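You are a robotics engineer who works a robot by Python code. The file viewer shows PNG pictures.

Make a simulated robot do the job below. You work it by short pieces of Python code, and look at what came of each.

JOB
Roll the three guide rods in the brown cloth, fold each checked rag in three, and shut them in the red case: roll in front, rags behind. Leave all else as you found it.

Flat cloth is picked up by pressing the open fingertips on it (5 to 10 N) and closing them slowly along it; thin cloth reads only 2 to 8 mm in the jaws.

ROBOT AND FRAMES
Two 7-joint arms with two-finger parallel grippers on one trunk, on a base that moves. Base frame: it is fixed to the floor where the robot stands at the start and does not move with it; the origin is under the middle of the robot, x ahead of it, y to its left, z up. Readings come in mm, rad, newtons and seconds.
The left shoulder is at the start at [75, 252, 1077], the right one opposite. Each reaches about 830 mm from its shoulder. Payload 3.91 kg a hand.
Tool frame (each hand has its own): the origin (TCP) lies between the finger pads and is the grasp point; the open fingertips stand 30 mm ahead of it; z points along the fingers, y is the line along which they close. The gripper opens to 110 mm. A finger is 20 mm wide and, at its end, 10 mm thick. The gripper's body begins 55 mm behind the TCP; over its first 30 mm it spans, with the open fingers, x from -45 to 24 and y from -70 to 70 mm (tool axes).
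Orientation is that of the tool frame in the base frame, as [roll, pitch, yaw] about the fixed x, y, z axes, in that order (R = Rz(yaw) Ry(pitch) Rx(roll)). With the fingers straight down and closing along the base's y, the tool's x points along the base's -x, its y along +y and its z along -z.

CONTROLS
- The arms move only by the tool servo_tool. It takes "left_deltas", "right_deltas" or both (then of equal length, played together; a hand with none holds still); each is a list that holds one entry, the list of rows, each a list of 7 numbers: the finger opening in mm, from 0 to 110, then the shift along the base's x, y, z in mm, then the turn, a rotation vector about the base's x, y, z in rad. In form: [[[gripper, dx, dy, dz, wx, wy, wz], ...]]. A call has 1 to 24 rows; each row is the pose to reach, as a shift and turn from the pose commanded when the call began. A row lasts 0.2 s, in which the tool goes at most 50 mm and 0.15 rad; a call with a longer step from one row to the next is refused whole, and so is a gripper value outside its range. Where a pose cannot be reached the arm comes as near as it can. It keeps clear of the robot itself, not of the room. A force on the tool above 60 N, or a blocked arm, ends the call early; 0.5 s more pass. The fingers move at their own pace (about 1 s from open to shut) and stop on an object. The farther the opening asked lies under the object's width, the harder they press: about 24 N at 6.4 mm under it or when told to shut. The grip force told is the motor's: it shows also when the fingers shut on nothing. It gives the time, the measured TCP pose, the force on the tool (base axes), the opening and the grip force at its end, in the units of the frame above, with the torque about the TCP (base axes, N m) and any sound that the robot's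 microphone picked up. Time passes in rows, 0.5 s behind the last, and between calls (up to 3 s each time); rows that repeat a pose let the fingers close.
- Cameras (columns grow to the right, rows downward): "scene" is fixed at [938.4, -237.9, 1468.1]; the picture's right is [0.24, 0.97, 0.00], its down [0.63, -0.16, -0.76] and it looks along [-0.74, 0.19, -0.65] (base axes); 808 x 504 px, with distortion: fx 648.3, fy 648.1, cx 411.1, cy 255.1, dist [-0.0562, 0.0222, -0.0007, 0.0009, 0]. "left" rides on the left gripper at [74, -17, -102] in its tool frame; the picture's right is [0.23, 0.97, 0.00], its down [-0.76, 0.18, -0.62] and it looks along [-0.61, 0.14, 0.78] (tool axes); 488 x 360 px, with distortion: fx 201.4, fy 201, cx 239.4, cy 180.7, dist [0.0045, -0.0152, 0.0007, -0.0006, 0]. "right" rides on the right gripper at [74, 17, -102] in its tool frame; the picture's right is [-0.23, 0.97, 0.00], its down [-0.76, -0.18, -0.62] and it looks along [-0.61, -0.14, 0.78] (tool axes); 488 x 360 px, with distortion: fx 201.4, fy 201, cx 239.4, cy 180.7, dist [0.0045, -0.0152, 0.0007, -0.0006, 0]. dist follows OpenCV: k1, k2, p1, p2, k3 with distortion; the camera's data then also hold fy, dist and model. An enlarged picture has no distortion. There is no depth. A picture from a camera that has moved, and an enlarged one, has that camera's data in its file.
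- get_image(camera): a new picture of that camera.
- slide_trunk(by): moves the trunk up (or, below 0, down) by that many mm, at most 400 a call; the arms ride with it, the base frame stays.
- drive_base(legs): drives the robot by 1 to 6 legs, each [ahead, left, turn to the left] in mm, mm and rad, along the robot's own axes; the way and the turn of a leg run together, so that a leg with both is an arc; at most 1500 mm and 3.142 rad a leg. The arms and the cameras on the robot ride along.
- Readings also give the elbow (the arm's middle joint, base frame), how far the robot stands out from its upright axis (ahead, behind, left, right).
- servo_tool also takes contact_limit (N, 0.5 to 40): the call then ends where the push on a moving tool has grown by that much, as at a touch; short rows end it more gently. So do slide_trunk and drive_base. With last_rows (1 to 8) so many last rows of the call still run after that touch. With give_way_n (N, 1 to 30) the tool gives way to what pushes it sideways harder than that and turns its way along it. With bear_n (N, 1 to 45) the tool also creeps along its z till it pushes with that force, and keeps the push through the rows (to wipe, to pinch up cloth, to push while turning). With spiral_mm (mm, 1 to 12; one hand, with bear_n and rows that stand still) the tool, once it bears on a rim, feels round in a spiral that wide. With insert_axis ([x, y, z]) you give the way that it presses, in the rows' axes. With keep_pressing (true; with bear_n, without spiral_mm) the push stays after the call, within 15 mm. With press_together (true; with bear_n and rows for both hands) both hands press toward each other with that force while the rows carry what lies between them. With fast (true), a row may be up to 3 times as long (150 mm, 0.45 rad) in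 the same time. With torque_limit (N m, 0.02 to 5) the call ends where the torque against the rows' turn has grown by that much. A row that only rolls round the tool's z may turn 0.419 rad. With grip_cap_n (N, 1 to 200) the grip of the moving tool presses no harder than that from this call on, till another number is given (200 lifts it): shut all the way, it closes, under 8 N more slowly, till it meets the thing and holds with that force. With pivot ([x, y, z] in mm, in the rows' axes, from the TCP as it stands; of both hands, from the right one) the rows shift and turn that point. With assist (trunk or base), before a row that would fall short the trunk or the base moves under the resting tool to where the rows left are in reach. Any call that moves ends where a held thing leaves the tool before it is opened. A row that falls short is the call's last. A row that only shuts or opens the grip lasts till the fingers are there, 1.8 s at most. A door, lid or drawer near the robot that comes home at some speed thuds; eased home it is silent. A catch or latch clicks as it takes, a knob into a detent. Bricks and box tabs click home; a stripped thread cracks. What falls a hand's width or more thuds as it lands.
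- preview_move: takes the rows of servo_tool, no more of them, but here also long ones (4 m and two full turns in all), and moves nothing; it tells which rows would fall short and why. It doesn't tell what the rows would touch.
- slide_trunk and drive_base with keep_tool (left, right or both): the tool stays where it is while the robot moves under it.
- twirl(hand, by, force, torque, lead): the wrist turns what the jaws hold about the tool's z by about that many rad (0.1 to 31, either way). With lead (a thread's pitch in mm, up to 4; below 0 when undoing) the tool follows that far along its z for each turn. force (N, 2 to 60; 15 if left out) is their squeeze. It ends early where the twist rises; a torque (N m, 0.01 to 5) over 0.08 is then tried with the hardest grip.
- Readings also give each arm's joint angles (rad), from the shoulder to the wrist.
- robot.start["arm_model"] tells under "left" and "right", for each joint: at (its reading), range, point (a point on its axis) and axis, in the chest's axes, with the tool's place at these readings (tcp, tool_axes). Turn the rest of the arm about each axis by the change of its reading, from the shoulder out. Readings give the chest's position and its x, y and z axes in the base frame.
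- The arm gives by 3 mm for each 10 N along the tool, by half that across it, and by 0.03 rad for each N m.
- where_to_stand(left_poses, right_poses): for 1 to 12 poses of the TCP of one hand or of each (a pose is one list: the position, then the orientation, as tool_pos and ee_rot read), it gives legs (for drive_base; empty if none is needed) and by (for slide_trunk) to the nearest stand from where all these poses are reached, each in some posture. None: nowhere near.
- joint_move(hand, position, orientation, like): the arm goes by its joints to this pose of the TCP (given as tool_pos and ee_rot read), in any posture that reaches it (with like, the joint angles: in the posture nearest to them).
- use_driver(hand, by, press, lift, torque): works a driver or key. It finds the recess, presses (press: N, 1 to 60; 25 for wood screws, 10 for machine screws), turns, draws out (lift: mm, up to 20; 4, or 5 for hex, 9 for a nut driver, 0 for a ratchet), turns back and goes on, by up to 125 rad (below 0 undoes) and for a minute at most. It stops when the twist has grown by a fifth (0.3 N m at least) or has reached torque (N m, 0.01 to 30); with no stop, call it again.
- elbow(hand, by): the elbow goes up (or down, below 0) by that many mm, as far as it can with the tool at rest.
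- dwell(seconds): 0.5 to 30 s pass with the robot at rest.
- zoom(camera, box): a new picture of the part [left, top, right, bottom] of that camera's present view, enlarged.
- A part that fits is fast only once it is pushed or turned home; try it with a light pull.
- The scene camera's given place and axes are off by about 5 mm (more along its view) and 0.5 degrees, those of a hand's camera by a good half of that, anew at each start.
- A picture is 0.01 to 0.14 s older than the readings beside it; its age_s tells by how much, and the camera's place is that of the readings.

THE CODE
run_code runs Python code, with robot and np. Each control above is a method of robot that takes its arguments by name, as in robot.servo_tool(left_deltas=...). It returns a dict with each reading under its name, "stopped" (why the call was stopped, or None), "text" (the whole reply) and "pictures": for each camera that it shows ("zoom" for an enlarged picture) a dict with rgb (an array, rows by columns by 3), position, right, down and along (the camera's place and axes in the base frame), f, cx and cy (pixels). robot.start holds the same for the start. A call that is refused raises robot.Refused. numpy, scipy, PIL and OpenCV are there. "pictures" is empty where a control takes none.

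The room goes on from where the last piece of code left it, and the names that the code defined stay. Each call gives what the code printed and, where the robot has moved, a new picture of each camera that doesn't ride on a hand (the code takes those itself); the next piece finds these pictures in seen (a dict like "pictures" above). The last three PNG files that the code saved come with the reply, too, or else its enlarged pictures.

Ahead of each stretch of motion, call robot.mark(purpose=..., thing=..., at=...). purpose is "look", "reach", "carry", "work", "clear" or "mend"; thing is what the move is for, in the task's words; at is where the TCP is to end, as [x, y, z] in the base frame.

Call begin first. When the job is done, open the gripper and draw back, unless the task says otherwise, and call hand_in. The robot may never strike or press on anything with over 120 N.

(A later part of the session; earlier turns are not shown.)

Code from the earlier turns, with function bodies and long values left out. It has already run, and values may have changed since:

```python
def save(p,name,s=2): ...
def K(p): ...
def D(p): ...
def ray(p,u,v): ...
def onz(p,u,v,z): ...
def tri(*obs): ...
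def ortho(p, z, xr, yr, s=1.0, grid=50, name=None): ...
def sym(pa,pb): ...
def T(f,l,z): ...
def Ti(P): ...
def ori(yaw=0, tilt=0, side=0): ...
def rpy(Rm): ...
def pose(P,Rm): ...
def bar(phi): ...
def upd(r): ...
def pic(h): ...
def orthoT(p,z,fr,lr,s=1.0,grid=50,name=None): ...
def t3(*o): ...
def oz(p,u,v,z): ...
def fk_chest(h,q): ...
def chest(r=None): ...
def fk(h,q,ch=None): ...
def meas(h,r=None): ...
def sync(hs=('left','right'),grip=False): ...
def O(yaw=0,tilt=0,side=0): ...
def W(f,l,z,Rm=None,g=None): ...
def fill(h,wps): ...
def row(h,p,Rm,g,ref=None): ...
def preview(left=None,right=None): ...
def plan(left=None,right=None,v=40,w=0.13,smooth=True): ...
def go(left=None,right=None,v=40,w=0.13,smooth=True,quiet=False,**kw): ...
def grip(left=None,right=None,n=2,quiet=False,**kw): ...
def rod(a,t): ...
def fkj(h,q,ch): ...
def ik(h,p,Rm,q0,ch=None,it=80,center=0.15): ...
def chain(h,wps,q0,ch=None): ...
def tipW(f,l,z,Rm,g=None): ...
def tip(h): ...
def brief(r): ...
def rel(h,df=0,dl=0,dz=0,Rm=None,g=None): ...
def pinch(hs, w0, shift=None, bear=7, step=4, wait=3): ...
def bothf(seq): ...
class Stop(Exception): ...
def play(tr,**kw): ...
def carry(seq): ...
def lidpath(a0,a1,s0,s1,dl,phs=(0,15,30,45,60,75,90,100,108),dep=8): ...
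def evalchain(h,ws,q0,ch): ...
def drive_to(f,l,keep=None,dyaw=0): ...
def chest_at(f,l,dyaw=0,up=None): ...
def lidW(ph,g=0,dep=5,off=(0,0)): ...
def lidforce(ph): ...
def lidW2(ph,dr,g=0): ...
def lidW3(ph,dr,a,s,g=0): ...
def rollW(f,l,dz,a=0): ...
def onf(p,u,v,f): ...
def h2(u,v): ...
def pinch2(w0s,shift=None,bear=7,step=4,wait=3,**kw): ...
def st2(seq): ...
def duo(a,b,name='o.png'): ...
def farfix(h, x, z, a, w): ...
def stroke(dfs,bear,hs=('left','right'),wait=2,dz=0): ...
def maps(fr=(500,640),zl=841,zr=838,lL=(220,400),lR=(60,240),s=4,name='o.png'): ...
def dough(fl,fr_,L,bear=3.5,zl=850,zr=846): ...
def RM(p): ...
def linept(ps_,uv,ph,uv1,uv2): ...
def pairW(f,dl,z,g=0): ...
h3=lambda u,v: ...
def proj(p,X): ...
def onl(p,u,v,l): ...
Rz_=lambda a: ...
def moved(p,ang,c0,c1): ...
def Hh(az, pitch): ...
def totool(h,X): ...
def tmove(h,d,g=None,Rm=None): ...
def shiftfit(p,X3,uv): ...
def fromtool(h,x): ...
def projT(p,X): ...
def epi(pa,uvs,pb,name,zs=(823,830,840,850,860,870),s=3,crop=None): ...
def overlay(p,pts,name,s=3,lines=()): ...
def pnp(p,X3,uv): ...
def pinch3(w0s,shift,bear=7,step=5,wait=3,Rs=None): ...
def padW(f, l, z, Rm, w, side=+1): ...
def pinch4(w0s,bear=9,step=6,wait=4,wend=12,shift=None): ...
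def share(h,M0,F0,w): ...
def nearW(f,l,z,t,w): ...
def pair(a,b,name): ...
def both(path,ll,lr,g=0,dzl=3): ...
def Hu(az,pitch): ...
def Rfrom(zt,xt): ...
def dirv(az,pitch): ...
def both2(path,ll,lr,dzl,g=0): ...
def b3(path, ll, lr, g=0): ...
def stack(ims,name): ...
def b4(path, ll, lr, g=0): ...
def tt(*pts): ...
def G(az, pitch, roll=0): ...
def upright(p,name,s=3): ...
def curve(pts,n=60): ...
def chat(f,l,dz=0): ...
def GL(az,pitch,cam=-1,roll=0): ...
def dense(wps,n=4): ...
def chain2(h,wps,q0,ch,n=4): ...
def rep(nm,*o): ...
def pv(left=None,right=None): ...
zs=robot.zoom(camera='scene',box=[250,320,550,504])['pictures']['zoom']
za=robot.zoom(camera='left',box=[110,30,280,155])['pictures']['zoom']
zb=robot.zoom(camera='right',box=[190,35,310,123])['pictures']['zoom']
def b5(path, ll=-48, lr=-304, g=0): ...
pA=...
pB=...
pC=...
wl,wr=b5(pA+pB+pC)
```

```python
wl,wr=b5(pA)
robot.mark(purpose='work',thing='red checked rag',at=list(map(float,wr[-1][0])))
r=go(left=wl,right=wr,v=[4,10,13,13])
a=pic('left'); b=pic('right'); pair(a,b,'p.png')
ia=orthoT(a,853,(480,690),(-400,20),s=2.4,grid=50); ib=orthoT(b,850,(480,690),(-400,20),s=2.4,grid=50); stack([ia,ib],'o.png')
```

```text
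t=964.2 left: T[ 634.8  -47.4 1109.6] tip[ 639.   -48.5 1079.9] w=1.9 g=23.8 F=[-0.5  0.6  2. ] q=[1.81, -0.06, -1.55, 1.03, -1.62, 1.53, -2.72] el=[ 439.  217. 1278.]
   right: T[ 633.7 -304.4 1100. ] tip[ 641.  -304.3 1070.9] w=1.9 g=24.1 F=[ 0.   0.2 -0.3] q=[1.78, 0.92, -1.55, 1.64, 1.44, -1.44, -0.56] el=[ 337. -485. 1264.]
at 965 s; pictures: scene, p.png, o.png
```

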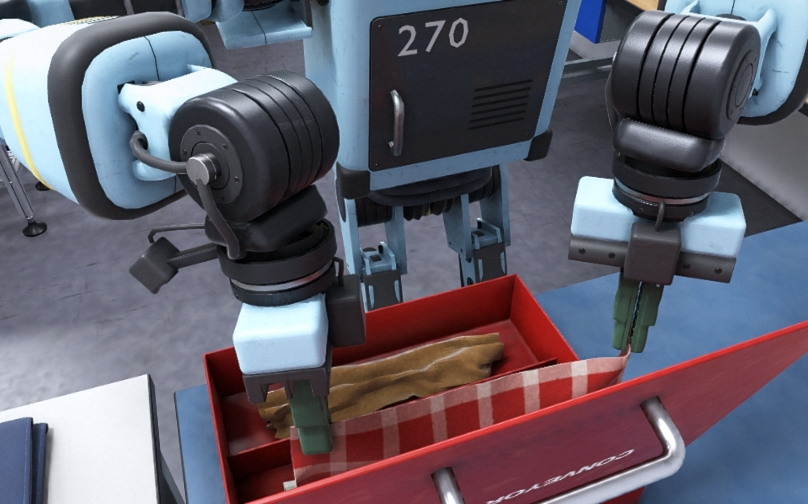

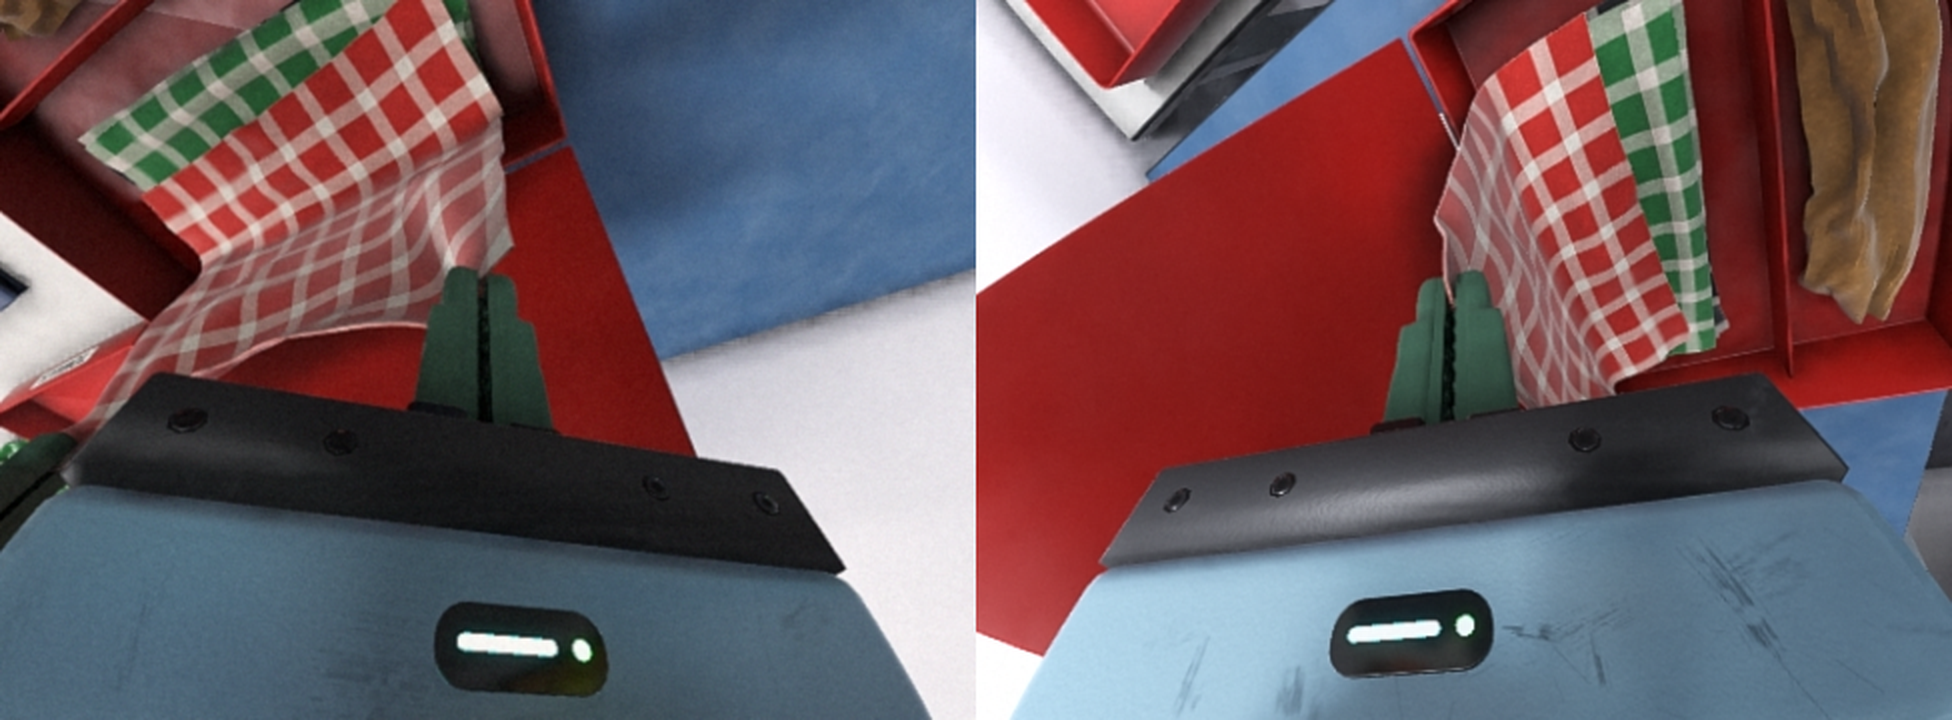

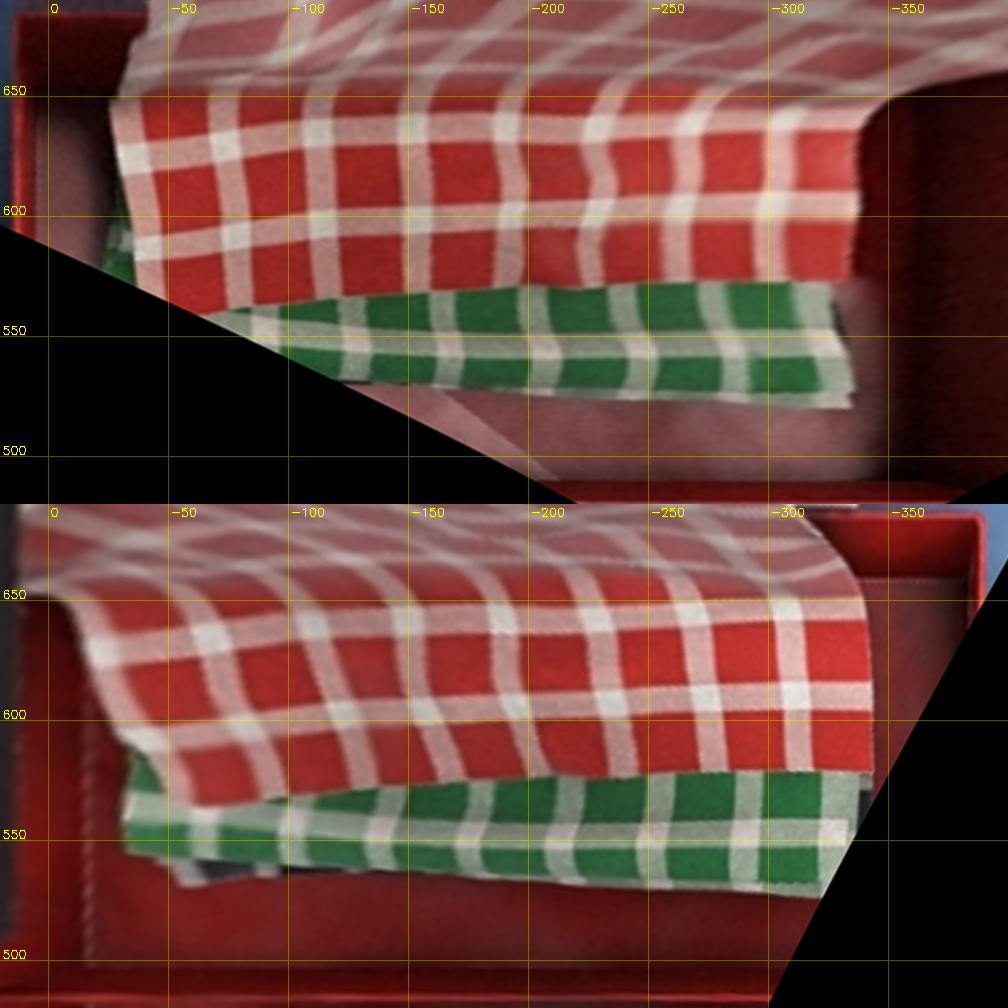

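```python
p_=[(605,1120,10,72,6,-36,-2,9,-1),(583,1160,8,70,4,-35,-2,9,-1),(570,1182,6,70,3,-35,-2,9,-1),(535,1186,5,70,2,-35,-2,10,1),(516,1181,4,70,1,-35,-2,11,3)]
wl,wr=b5(p_)
print(pv(left=wl,right=wr))
robot.mark(purpose='mend',thing='red checked rag',at=list(map(float,wr[-1][0])))
r=go(left=wl,right=wr,v=[16,12,9,8,6])
s=pic('scene'); save(s,'s.png',2)
a=pic('left'); b=pic('right'); pair(a,b,'p.png')
ia=orthoT(a,875,(460,670),(-400,20),s=2.4,grid=50); ib=orthoT(b,875,(460,670),(-400,20),s=2.4,grid=50); stack([ia,ib],'o.png')
```

```text
every row is in reach
t=969.5 left: T[ 518.2  -47.4 1221.8] tip[ 518.6  -48.6 1191.8] w=1.9 g=23.9 F=[-0.5  0.1  1.6] q=[1.96, 0.03, -1.38, 1.37, -1.38, 1.76, -2.37] el=[ 432.  247. 1335.]
   right: T[ 514.5 -304.2 1210.7] tip[ 516.7 -304.3 1180.8] w=1.9 g=23.6 F=[-0.1  0.1 -0.3] q=[2.0, 1.06, -1.46, 1.9, 1.76, -1.81, -0.35] el=[ 294. -513. 1307.]
at 971 s; pictures: scene, s.png, p.png, o.png
```

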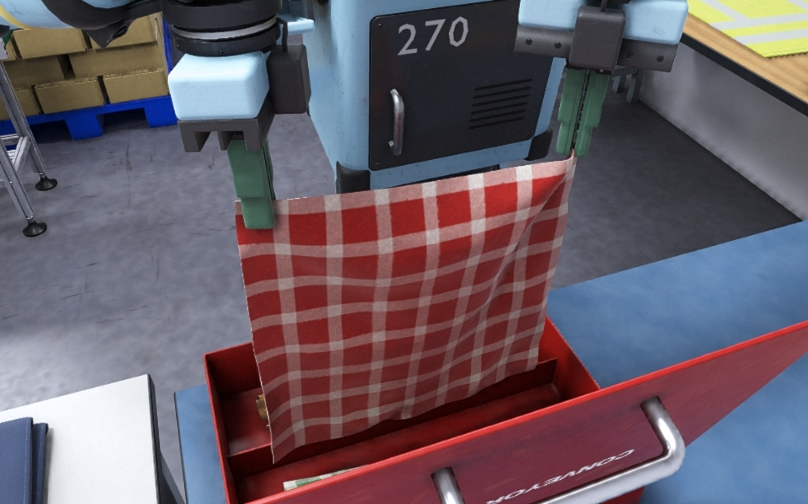

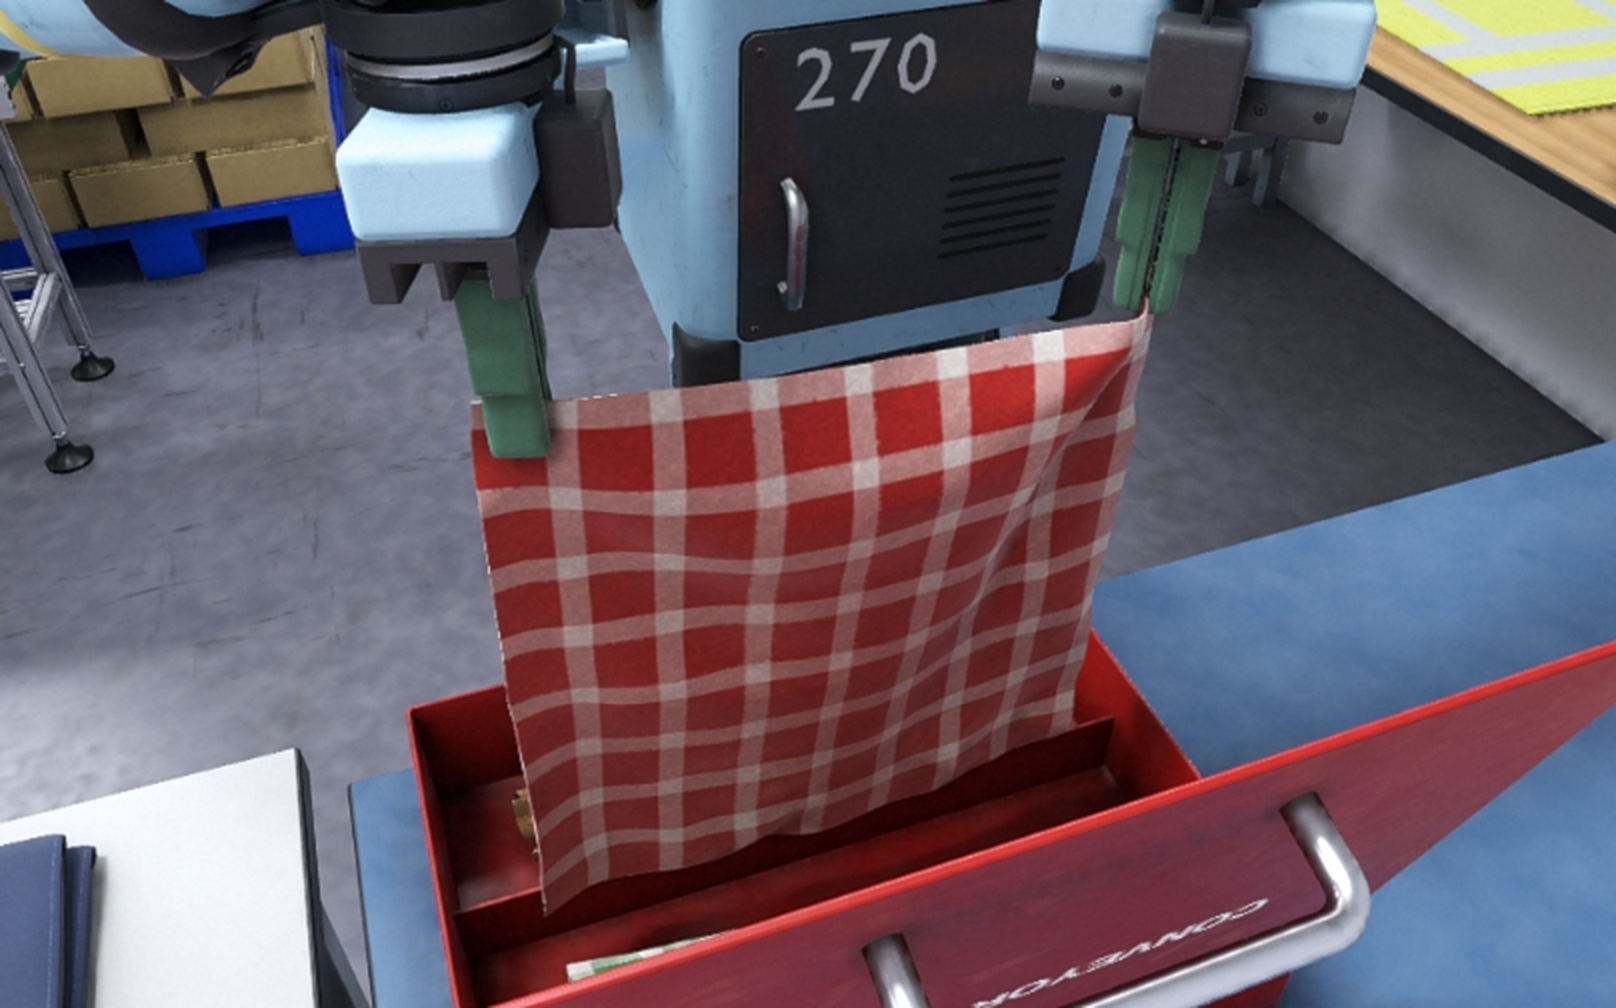

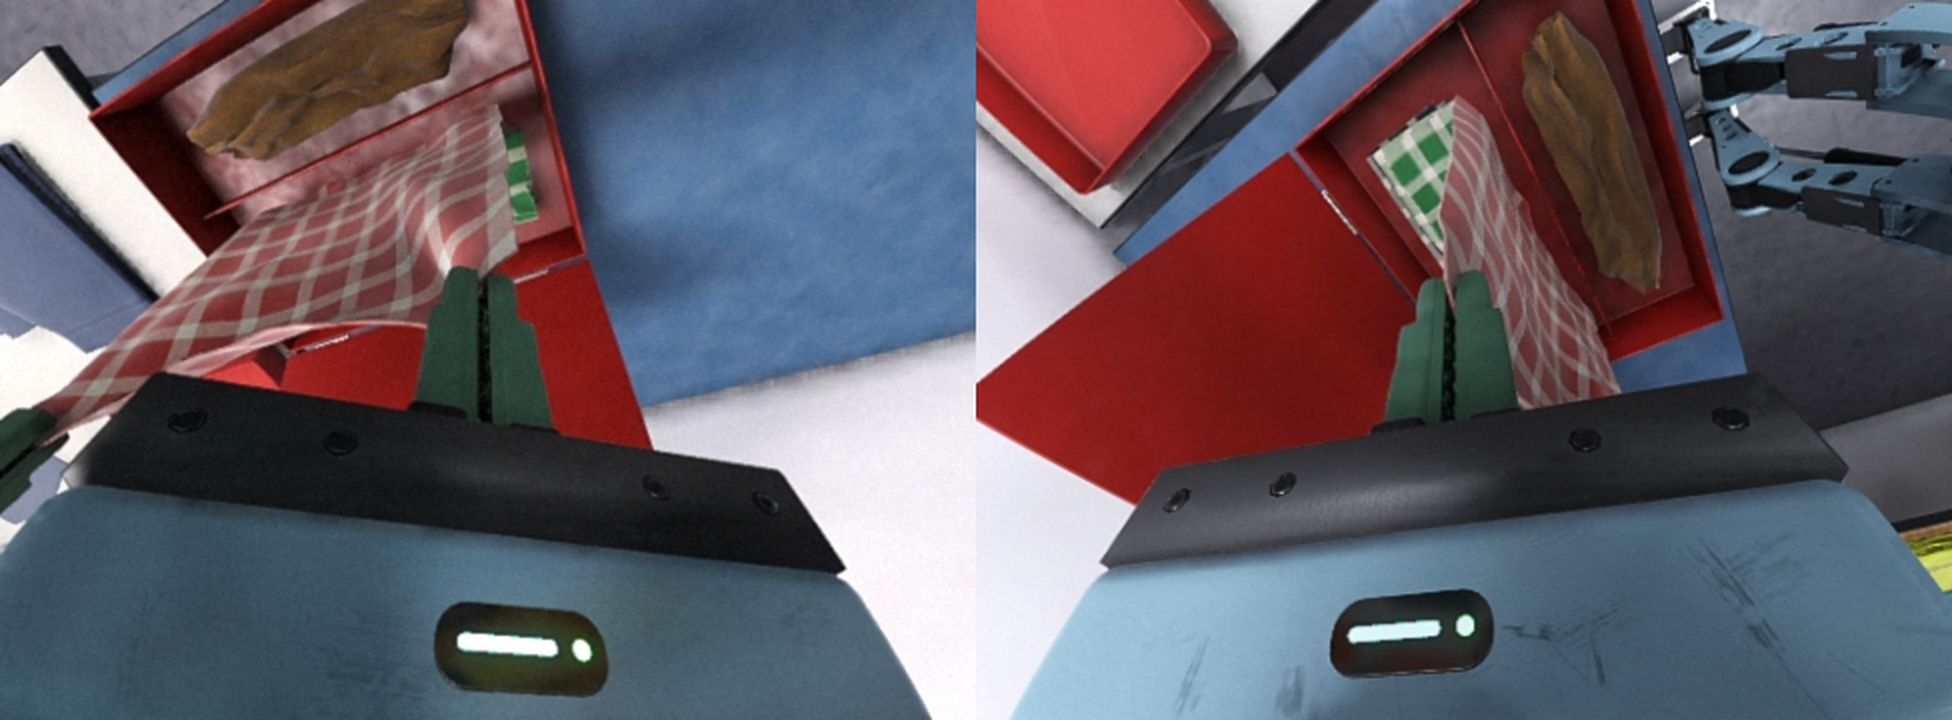

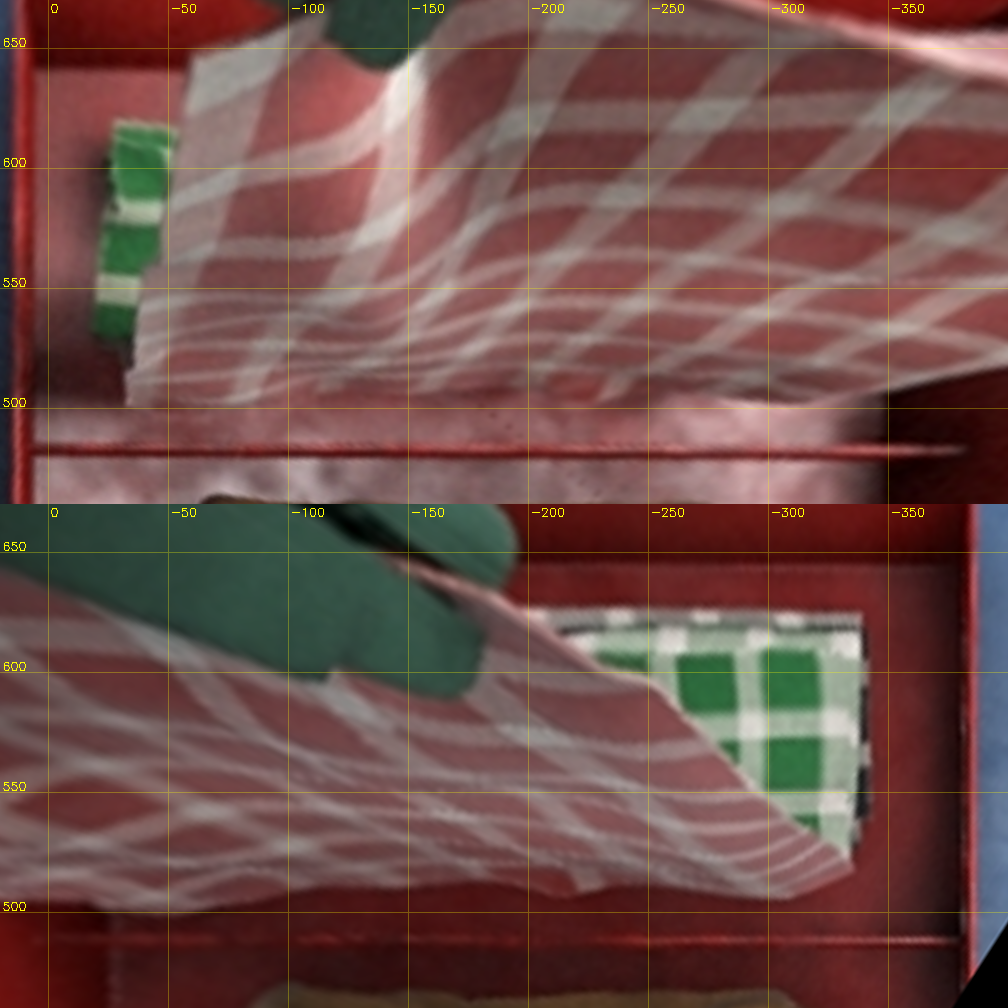

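```python
rep('BL',(s,1072,722,2),(a,498,103,2))
rep('BR',(s,546,915,2),(b,1455-976,95,2))
rep('bump',(s,780,833,2),(b,1523-976,197,2))
for u,v in [(600,880),(672,868),(745,850),(820,833),(885,808),(948,785),(1000,755),(1072,722)]:
    print(onf(s,u/2,v/2,508))
```

```text
BL (array([499.9, -30.3, 890.8]), [0.2, 0.2])
BR (array([ 517.6, -338.2,  885.1]), [2.1, 2.1])
bump (array([ 506.7, -215.7,  876.1]), [5.8, 5.8])
[ 508.  -309.6  886.9]
[ 508.  -271.6  878.7]
[ 508.  -231.   875.2]
[ 508.  -187.8  869.9]
[ 508.  -149.3  874.8]
[ 508.  -111.2  878.4]
[508.  -80.1 891.6]
[508. -36. 902.]
at 971 s; pictures: none, as the robot has not moved
```

```python
p_=[(517,1160,4,70,1,-35,-2,9,4),(522,1143,5,70,2,-35,-2,7,6),(544,1140,7,70,3,-35,-2,7,7),(562,1132,9,70,4,-36,-2,7,7),(592,1107,11,72,6,-37,-2,8,5),(638,1064,14,74,8,-38,-2,8,3)]
wl,wr=b5(p_)
print(pv(left=wl,right=wr))
robot.mark(purpose='work',thing='red checked rag',at=list(map(float,wr[-1][0])))
r=go(left=wl,right=wr,v=[10,9,9,10,13,13])
a=pic('left'); b=pic('right'); pair(a,b,'p.png')
ia=orthoT(a,851,(480,690),(-400,20),s=2.4,grid=50); ib=orthoT(b,849,(480,690),(-400,20),s=2.4,grid=50); stack([ia,ib],'o.png')
```

```text
every row is in reach
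t=975.5 left: T[ 636.7  -47.  1102.3] tip[ 641.   -48.1 1072.6] w=1.9 g=23.9 F=[-0.8  0.6  1.6] q=[1.79, -0.06, -1.55, 1.02, -1.64, 1.52, -2.72] el=[ 439.  216. 1274.]
   right: T[ 630.9 -304.6 1092.6] tip[ 638.2 -304.7 1063.5] w=1.9 g=24.1 F=[0.  0.3 0.1] q=[1.79, 0.92, -1.58, 1.65, 1.44, -1.42, -0.55] el=[ 336. -485. 1266.]
at 976 s; pictures: scene, p.png, o.png
```

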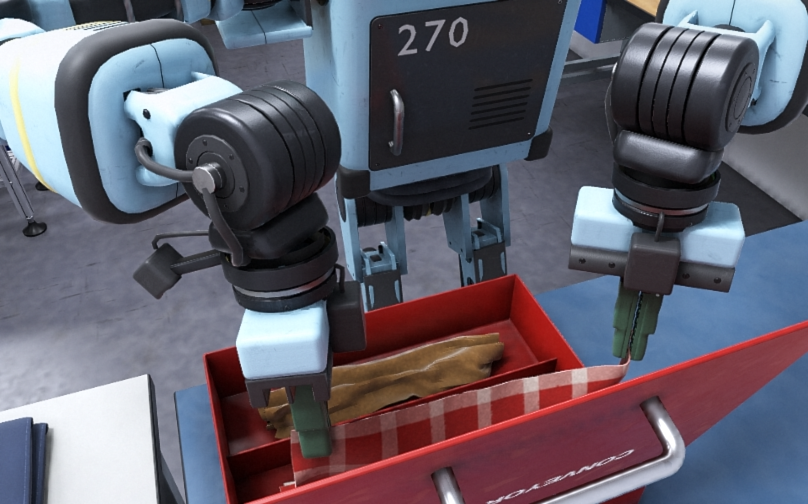

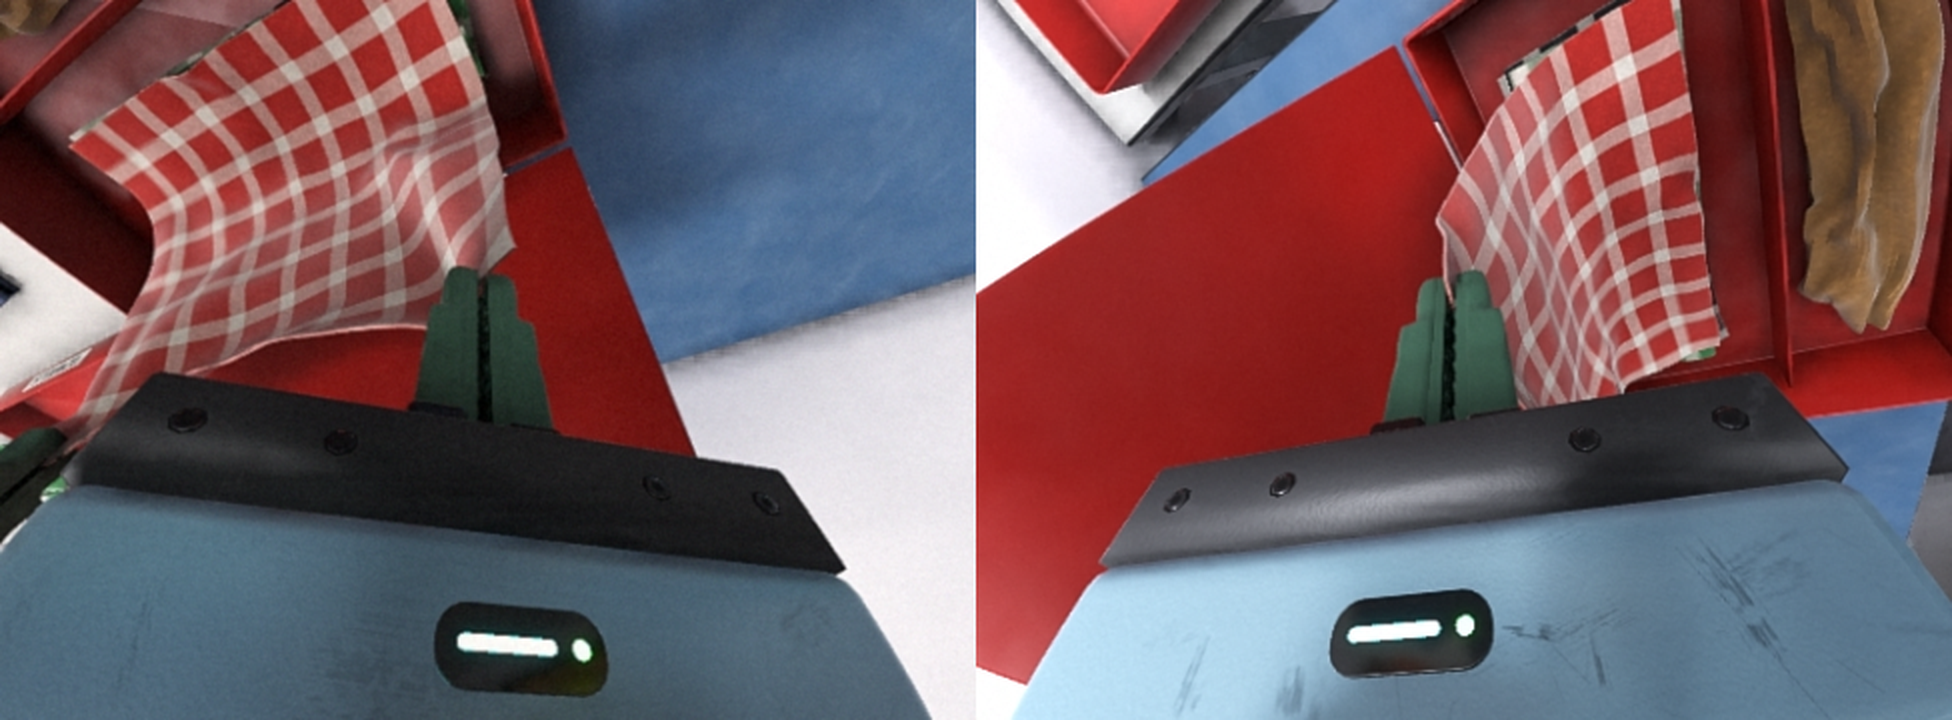

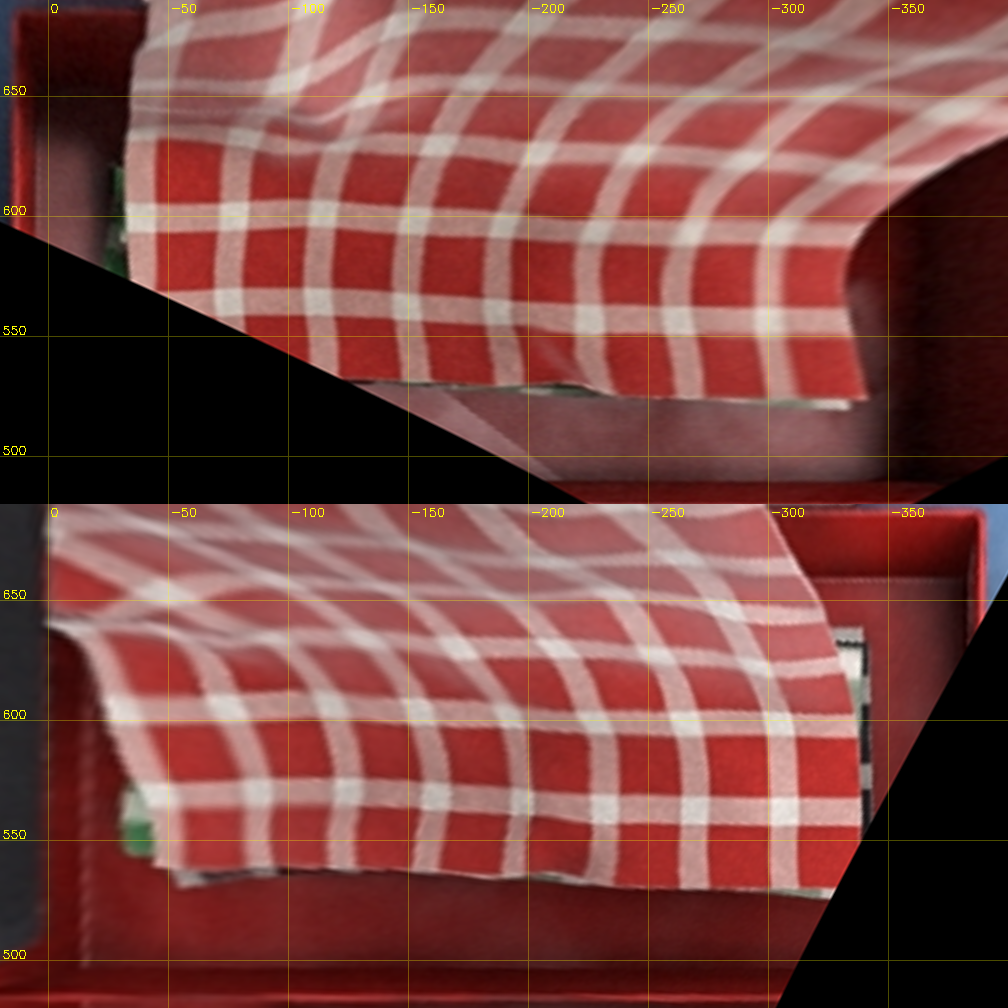

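```python
print([onf(s,u/2,v/2,512)[2] for u,v in [(563,412),(567,505),(572,567),(577,638),(583,695),(588,748),(592,797),(598,845),(600,880)]])
pB=[(610,1039,11,76,6,-40,-2,8,4),(556,996,4,78,0,-45,-2,8,6),(521,962,-4,80,-5,-50,-2,8,8),(515,951,-5,82,-6,-52,-2,8,9)]
wl,wr=b5(pB)
print(pv(left=wl,right=wr))
r=go(left=wl,right=wr,v=13)
a=pic('left'); b=pic('right'); pair(a,b,'p.png')
ia=orthoT(a,855,(480,690),(-400,20),s=2.4,grid=50); ib=orthoT(b,853,(480,690),(-400,20),s=2.4,grid=50); stack([ia,ib],'o.png')
```

```text
[np.float64(1185.1), np.float64(1141.2), np.float64(1108.8), np.float64(1068.3), np.float64(1032.5), np.float64(996.5), np.float64(960.6), np.float64(922.2), np.float64(892.7)]
every row is in reach
t=979.0 left: T[527.  -47.3 989.5] tip[523.9 -48.3 959.7] w=1.9 g=23.9 F=[-0.7  0.8  1.6] q=[1.59, 0.03, -1.61, 1.34, -1.58, 1.49, -2.75] el=[ 439.  247. 1206.]
   right: T[ 517.5 -304.2  980.5] tip[ 514.8 -304.2  950.6] w=1.9 g=23.5 F=[ 0.   0.1 -0.2] q=[1.62, 1.02, -1.68, 1.84, 1.53, -1.45, -0.61] el=[ 309. -507. 1228.]
at 979 s; pictures: scene, p.png, o.png
```

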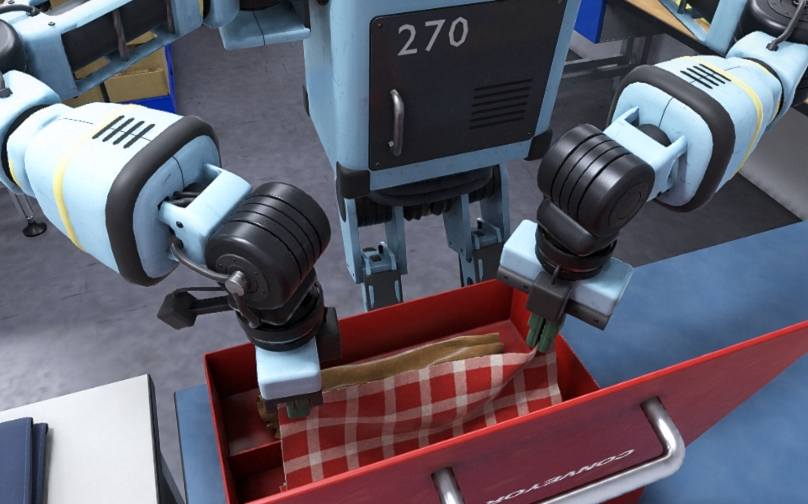

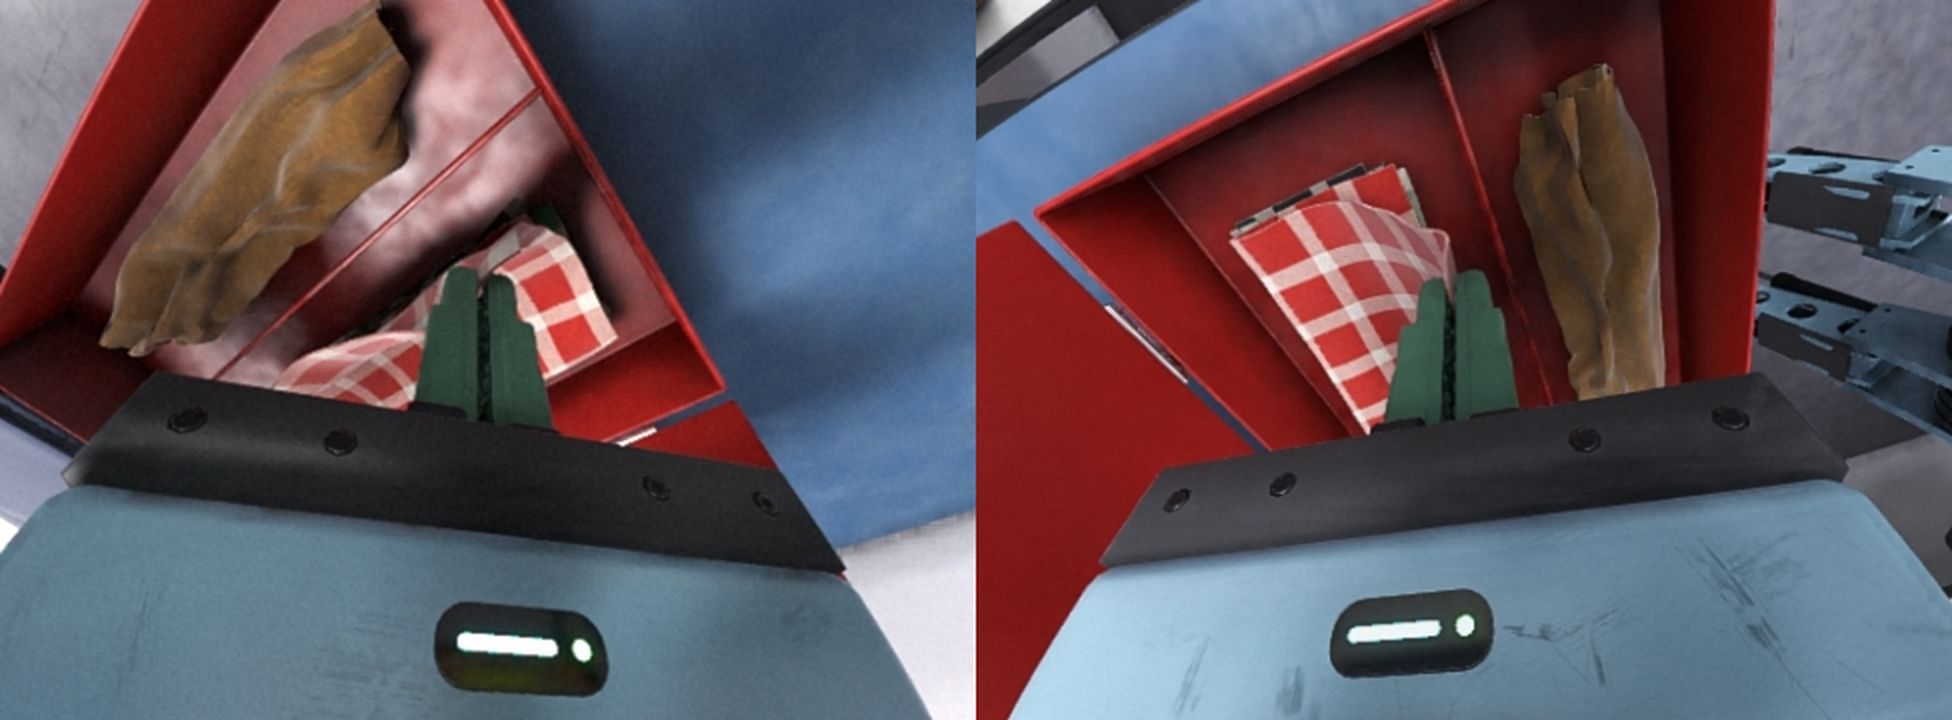

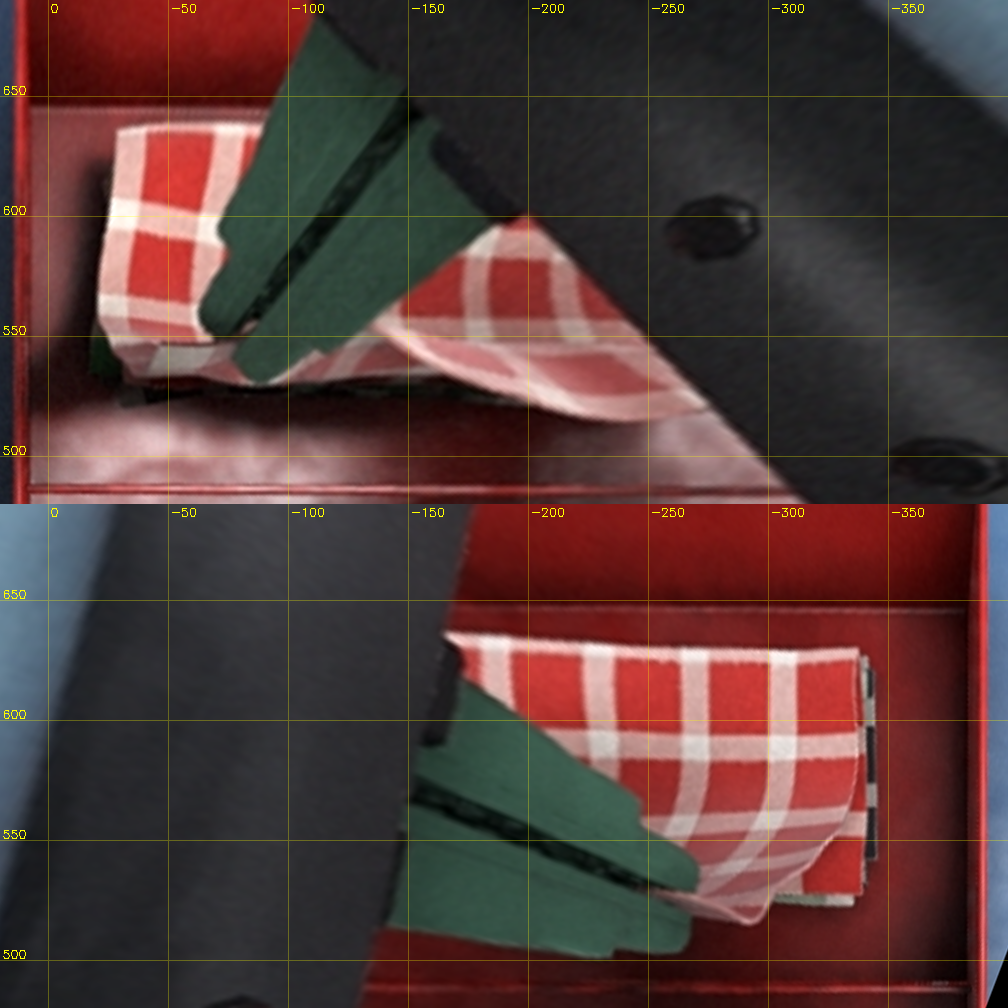

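```python
pC=[(519,927,-4,83,-5,-52,-2,8,9),(538,903,0,84,-1,-52,-2,8,10),(563,882,6,85,5,-52,-2,7,12),(585,869,11,86,10,-52,-2,6,15),(598,865,14,86,13,-52,-2,5,18)]
wl,wr=b5(pC)
print(pv(left=wl,right=wr))
r=go(left=wl,right=wr,v=11)
a=pic('left'); b=pic('right'); pair(a,b,'p.png')
ia=orthoT(a,859,(480,690),(-400,20),s=2.4,grid=50); ib=orthoT(b,857,(480,690),(-400,20),s=2.4,grid=50); stack([ia,ib],'o.png')
```

```text
every row is in reach
t=981.9 left: T[608.5 -47.5 900.5] tip[615.4 -48.6 871.3] w=1.9 g=24.0 F=[-0.3  0.5  1.5] q=[1.5, -0.04, -1.77, 1.12, -1.92, 1.19, -2.78] el=[ 430.  224. 1171.]
   right: T[ 590.9 -304.5  894. ] tip[ 598.2 -304.3  864.9] w=1.9 g=23.9 F=[0.3 0.2 0. ] q=[1.46, 0.94, -1.73, 1.68, 1.17, -1.05, -0.62] el=[ 323. -489. 1190.]
at 982 s; pictures: scene, p.png, o.png
```

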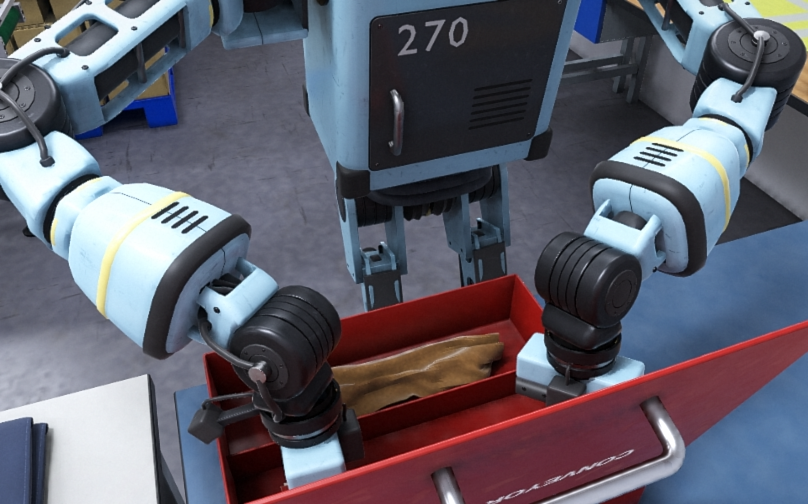

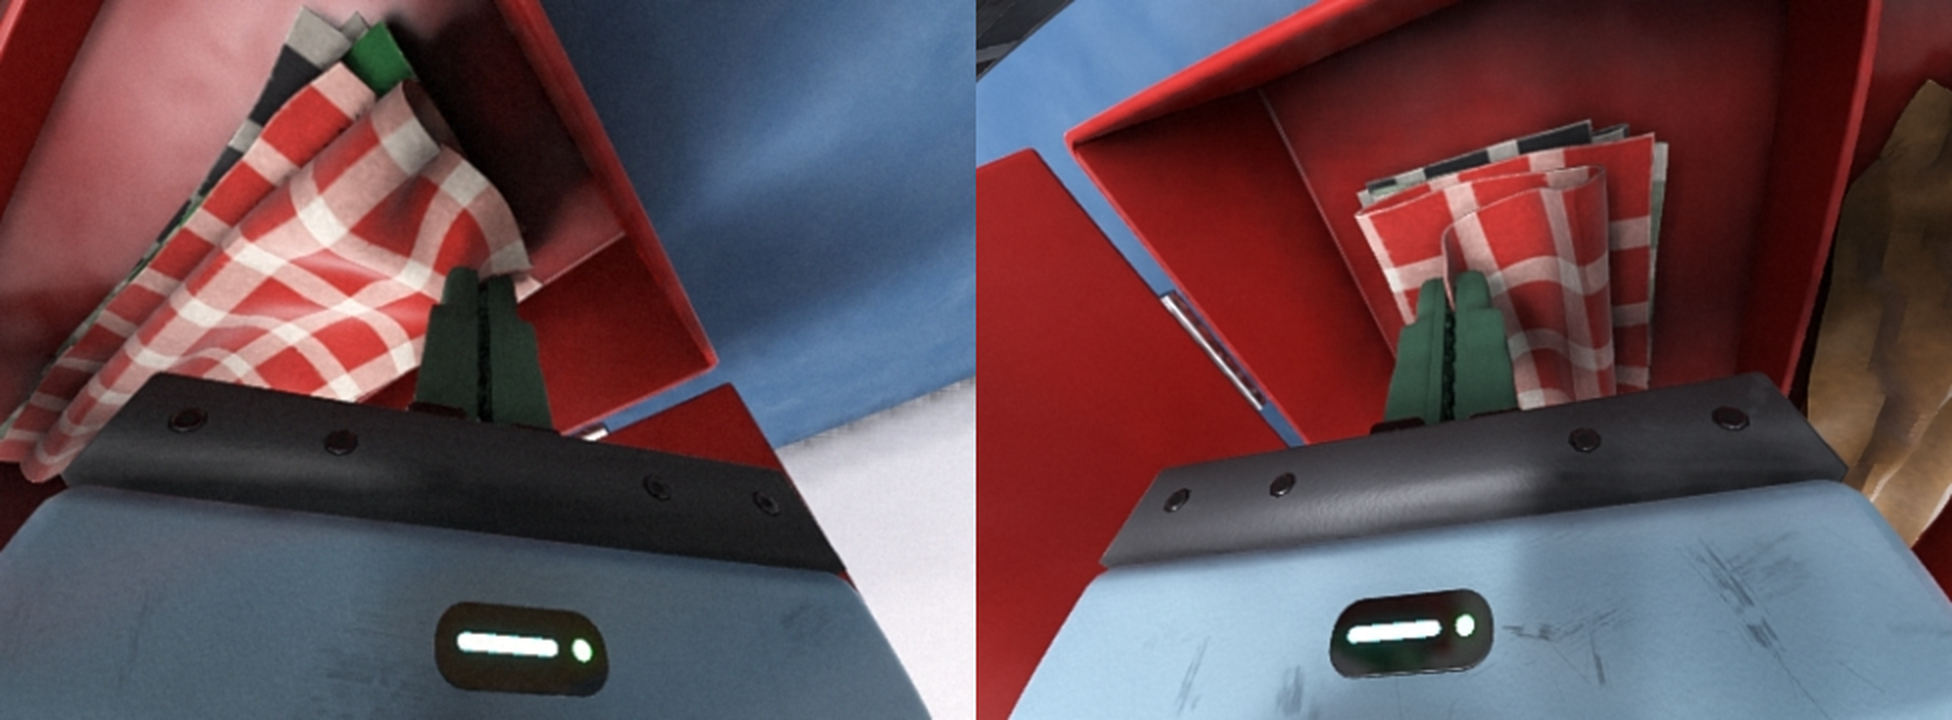

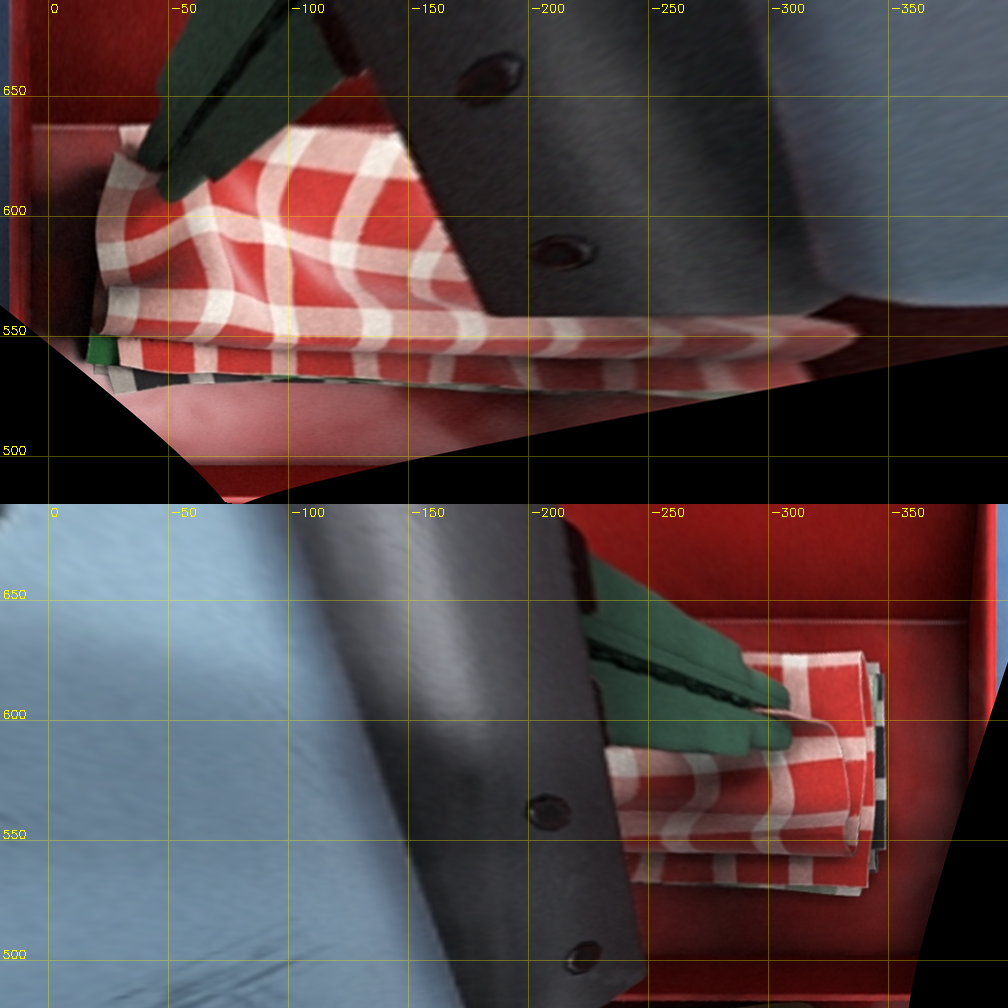

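```python
robot.mark(purpose='clear',thing='red checked rag',at=list(map(float,T(595,-300,985))))
L0=tipW(619,-48,873,O(-52,14,-2),14); R0=tipW(601,-304,868,O(86,14,0),10)
wl=[tipW(625,-48,876,O(-52,17,-2),14),tipW(631,-48,882,O(-51,20,-2),14),tipW(628,-46,910,O(-46,19,-2),14),tipW(600,-40,965,O(-35,14,-2),14)]
wr=[tipW(613,-304,869,O(87,19,0),10),tipW(628,-304,872,O(88,24,0),10),tipW(630,-304,898,O(89,24,0),10),tipW(603,-298,958,O(90,16,0),10)]
print(pv(left=[L0]+wl,right=[R0]+wr))
r=play({'left':[L0]*3,'right':[R0]*3})
r=go(left=wl,right=wr,v=[7,8,14,25])
a=pic('left'); b=pic('right'); pair(a,b,'p.png')
ia=orthoT(a,859,(480,690),(-400,20),s=2.4,grid=50); ib=orthoT(b,857,(480,690),(-400,20),s=2.4,grid=50); stack([ia,ib],'o.png')
```

```text
every row is in reach
t=984.8 left: T[592.5 -39.4 994.7] tip[599.7 -40.4 965.6] w=13.8 g=0.0 F=[-0.4  0.5  1.6] q=[1.64, 0.05, -1.67, 1.36, -1.87, 1.36, -2.4] el=[ 440.  254. 1219.]
   right: T[ 595.3 -298.4  986.9] tip[ 603.5 -298.3  958.1] w=10.0 g=0.0 F=[-0.2  0.   0.2] q=[1.62, 1.0, -1.67, 1.8, 1.25, -1.21, -0.69] el=[ 316. -500. 1227.]
at 985 s; pictures: scene, p.png, o.png
```

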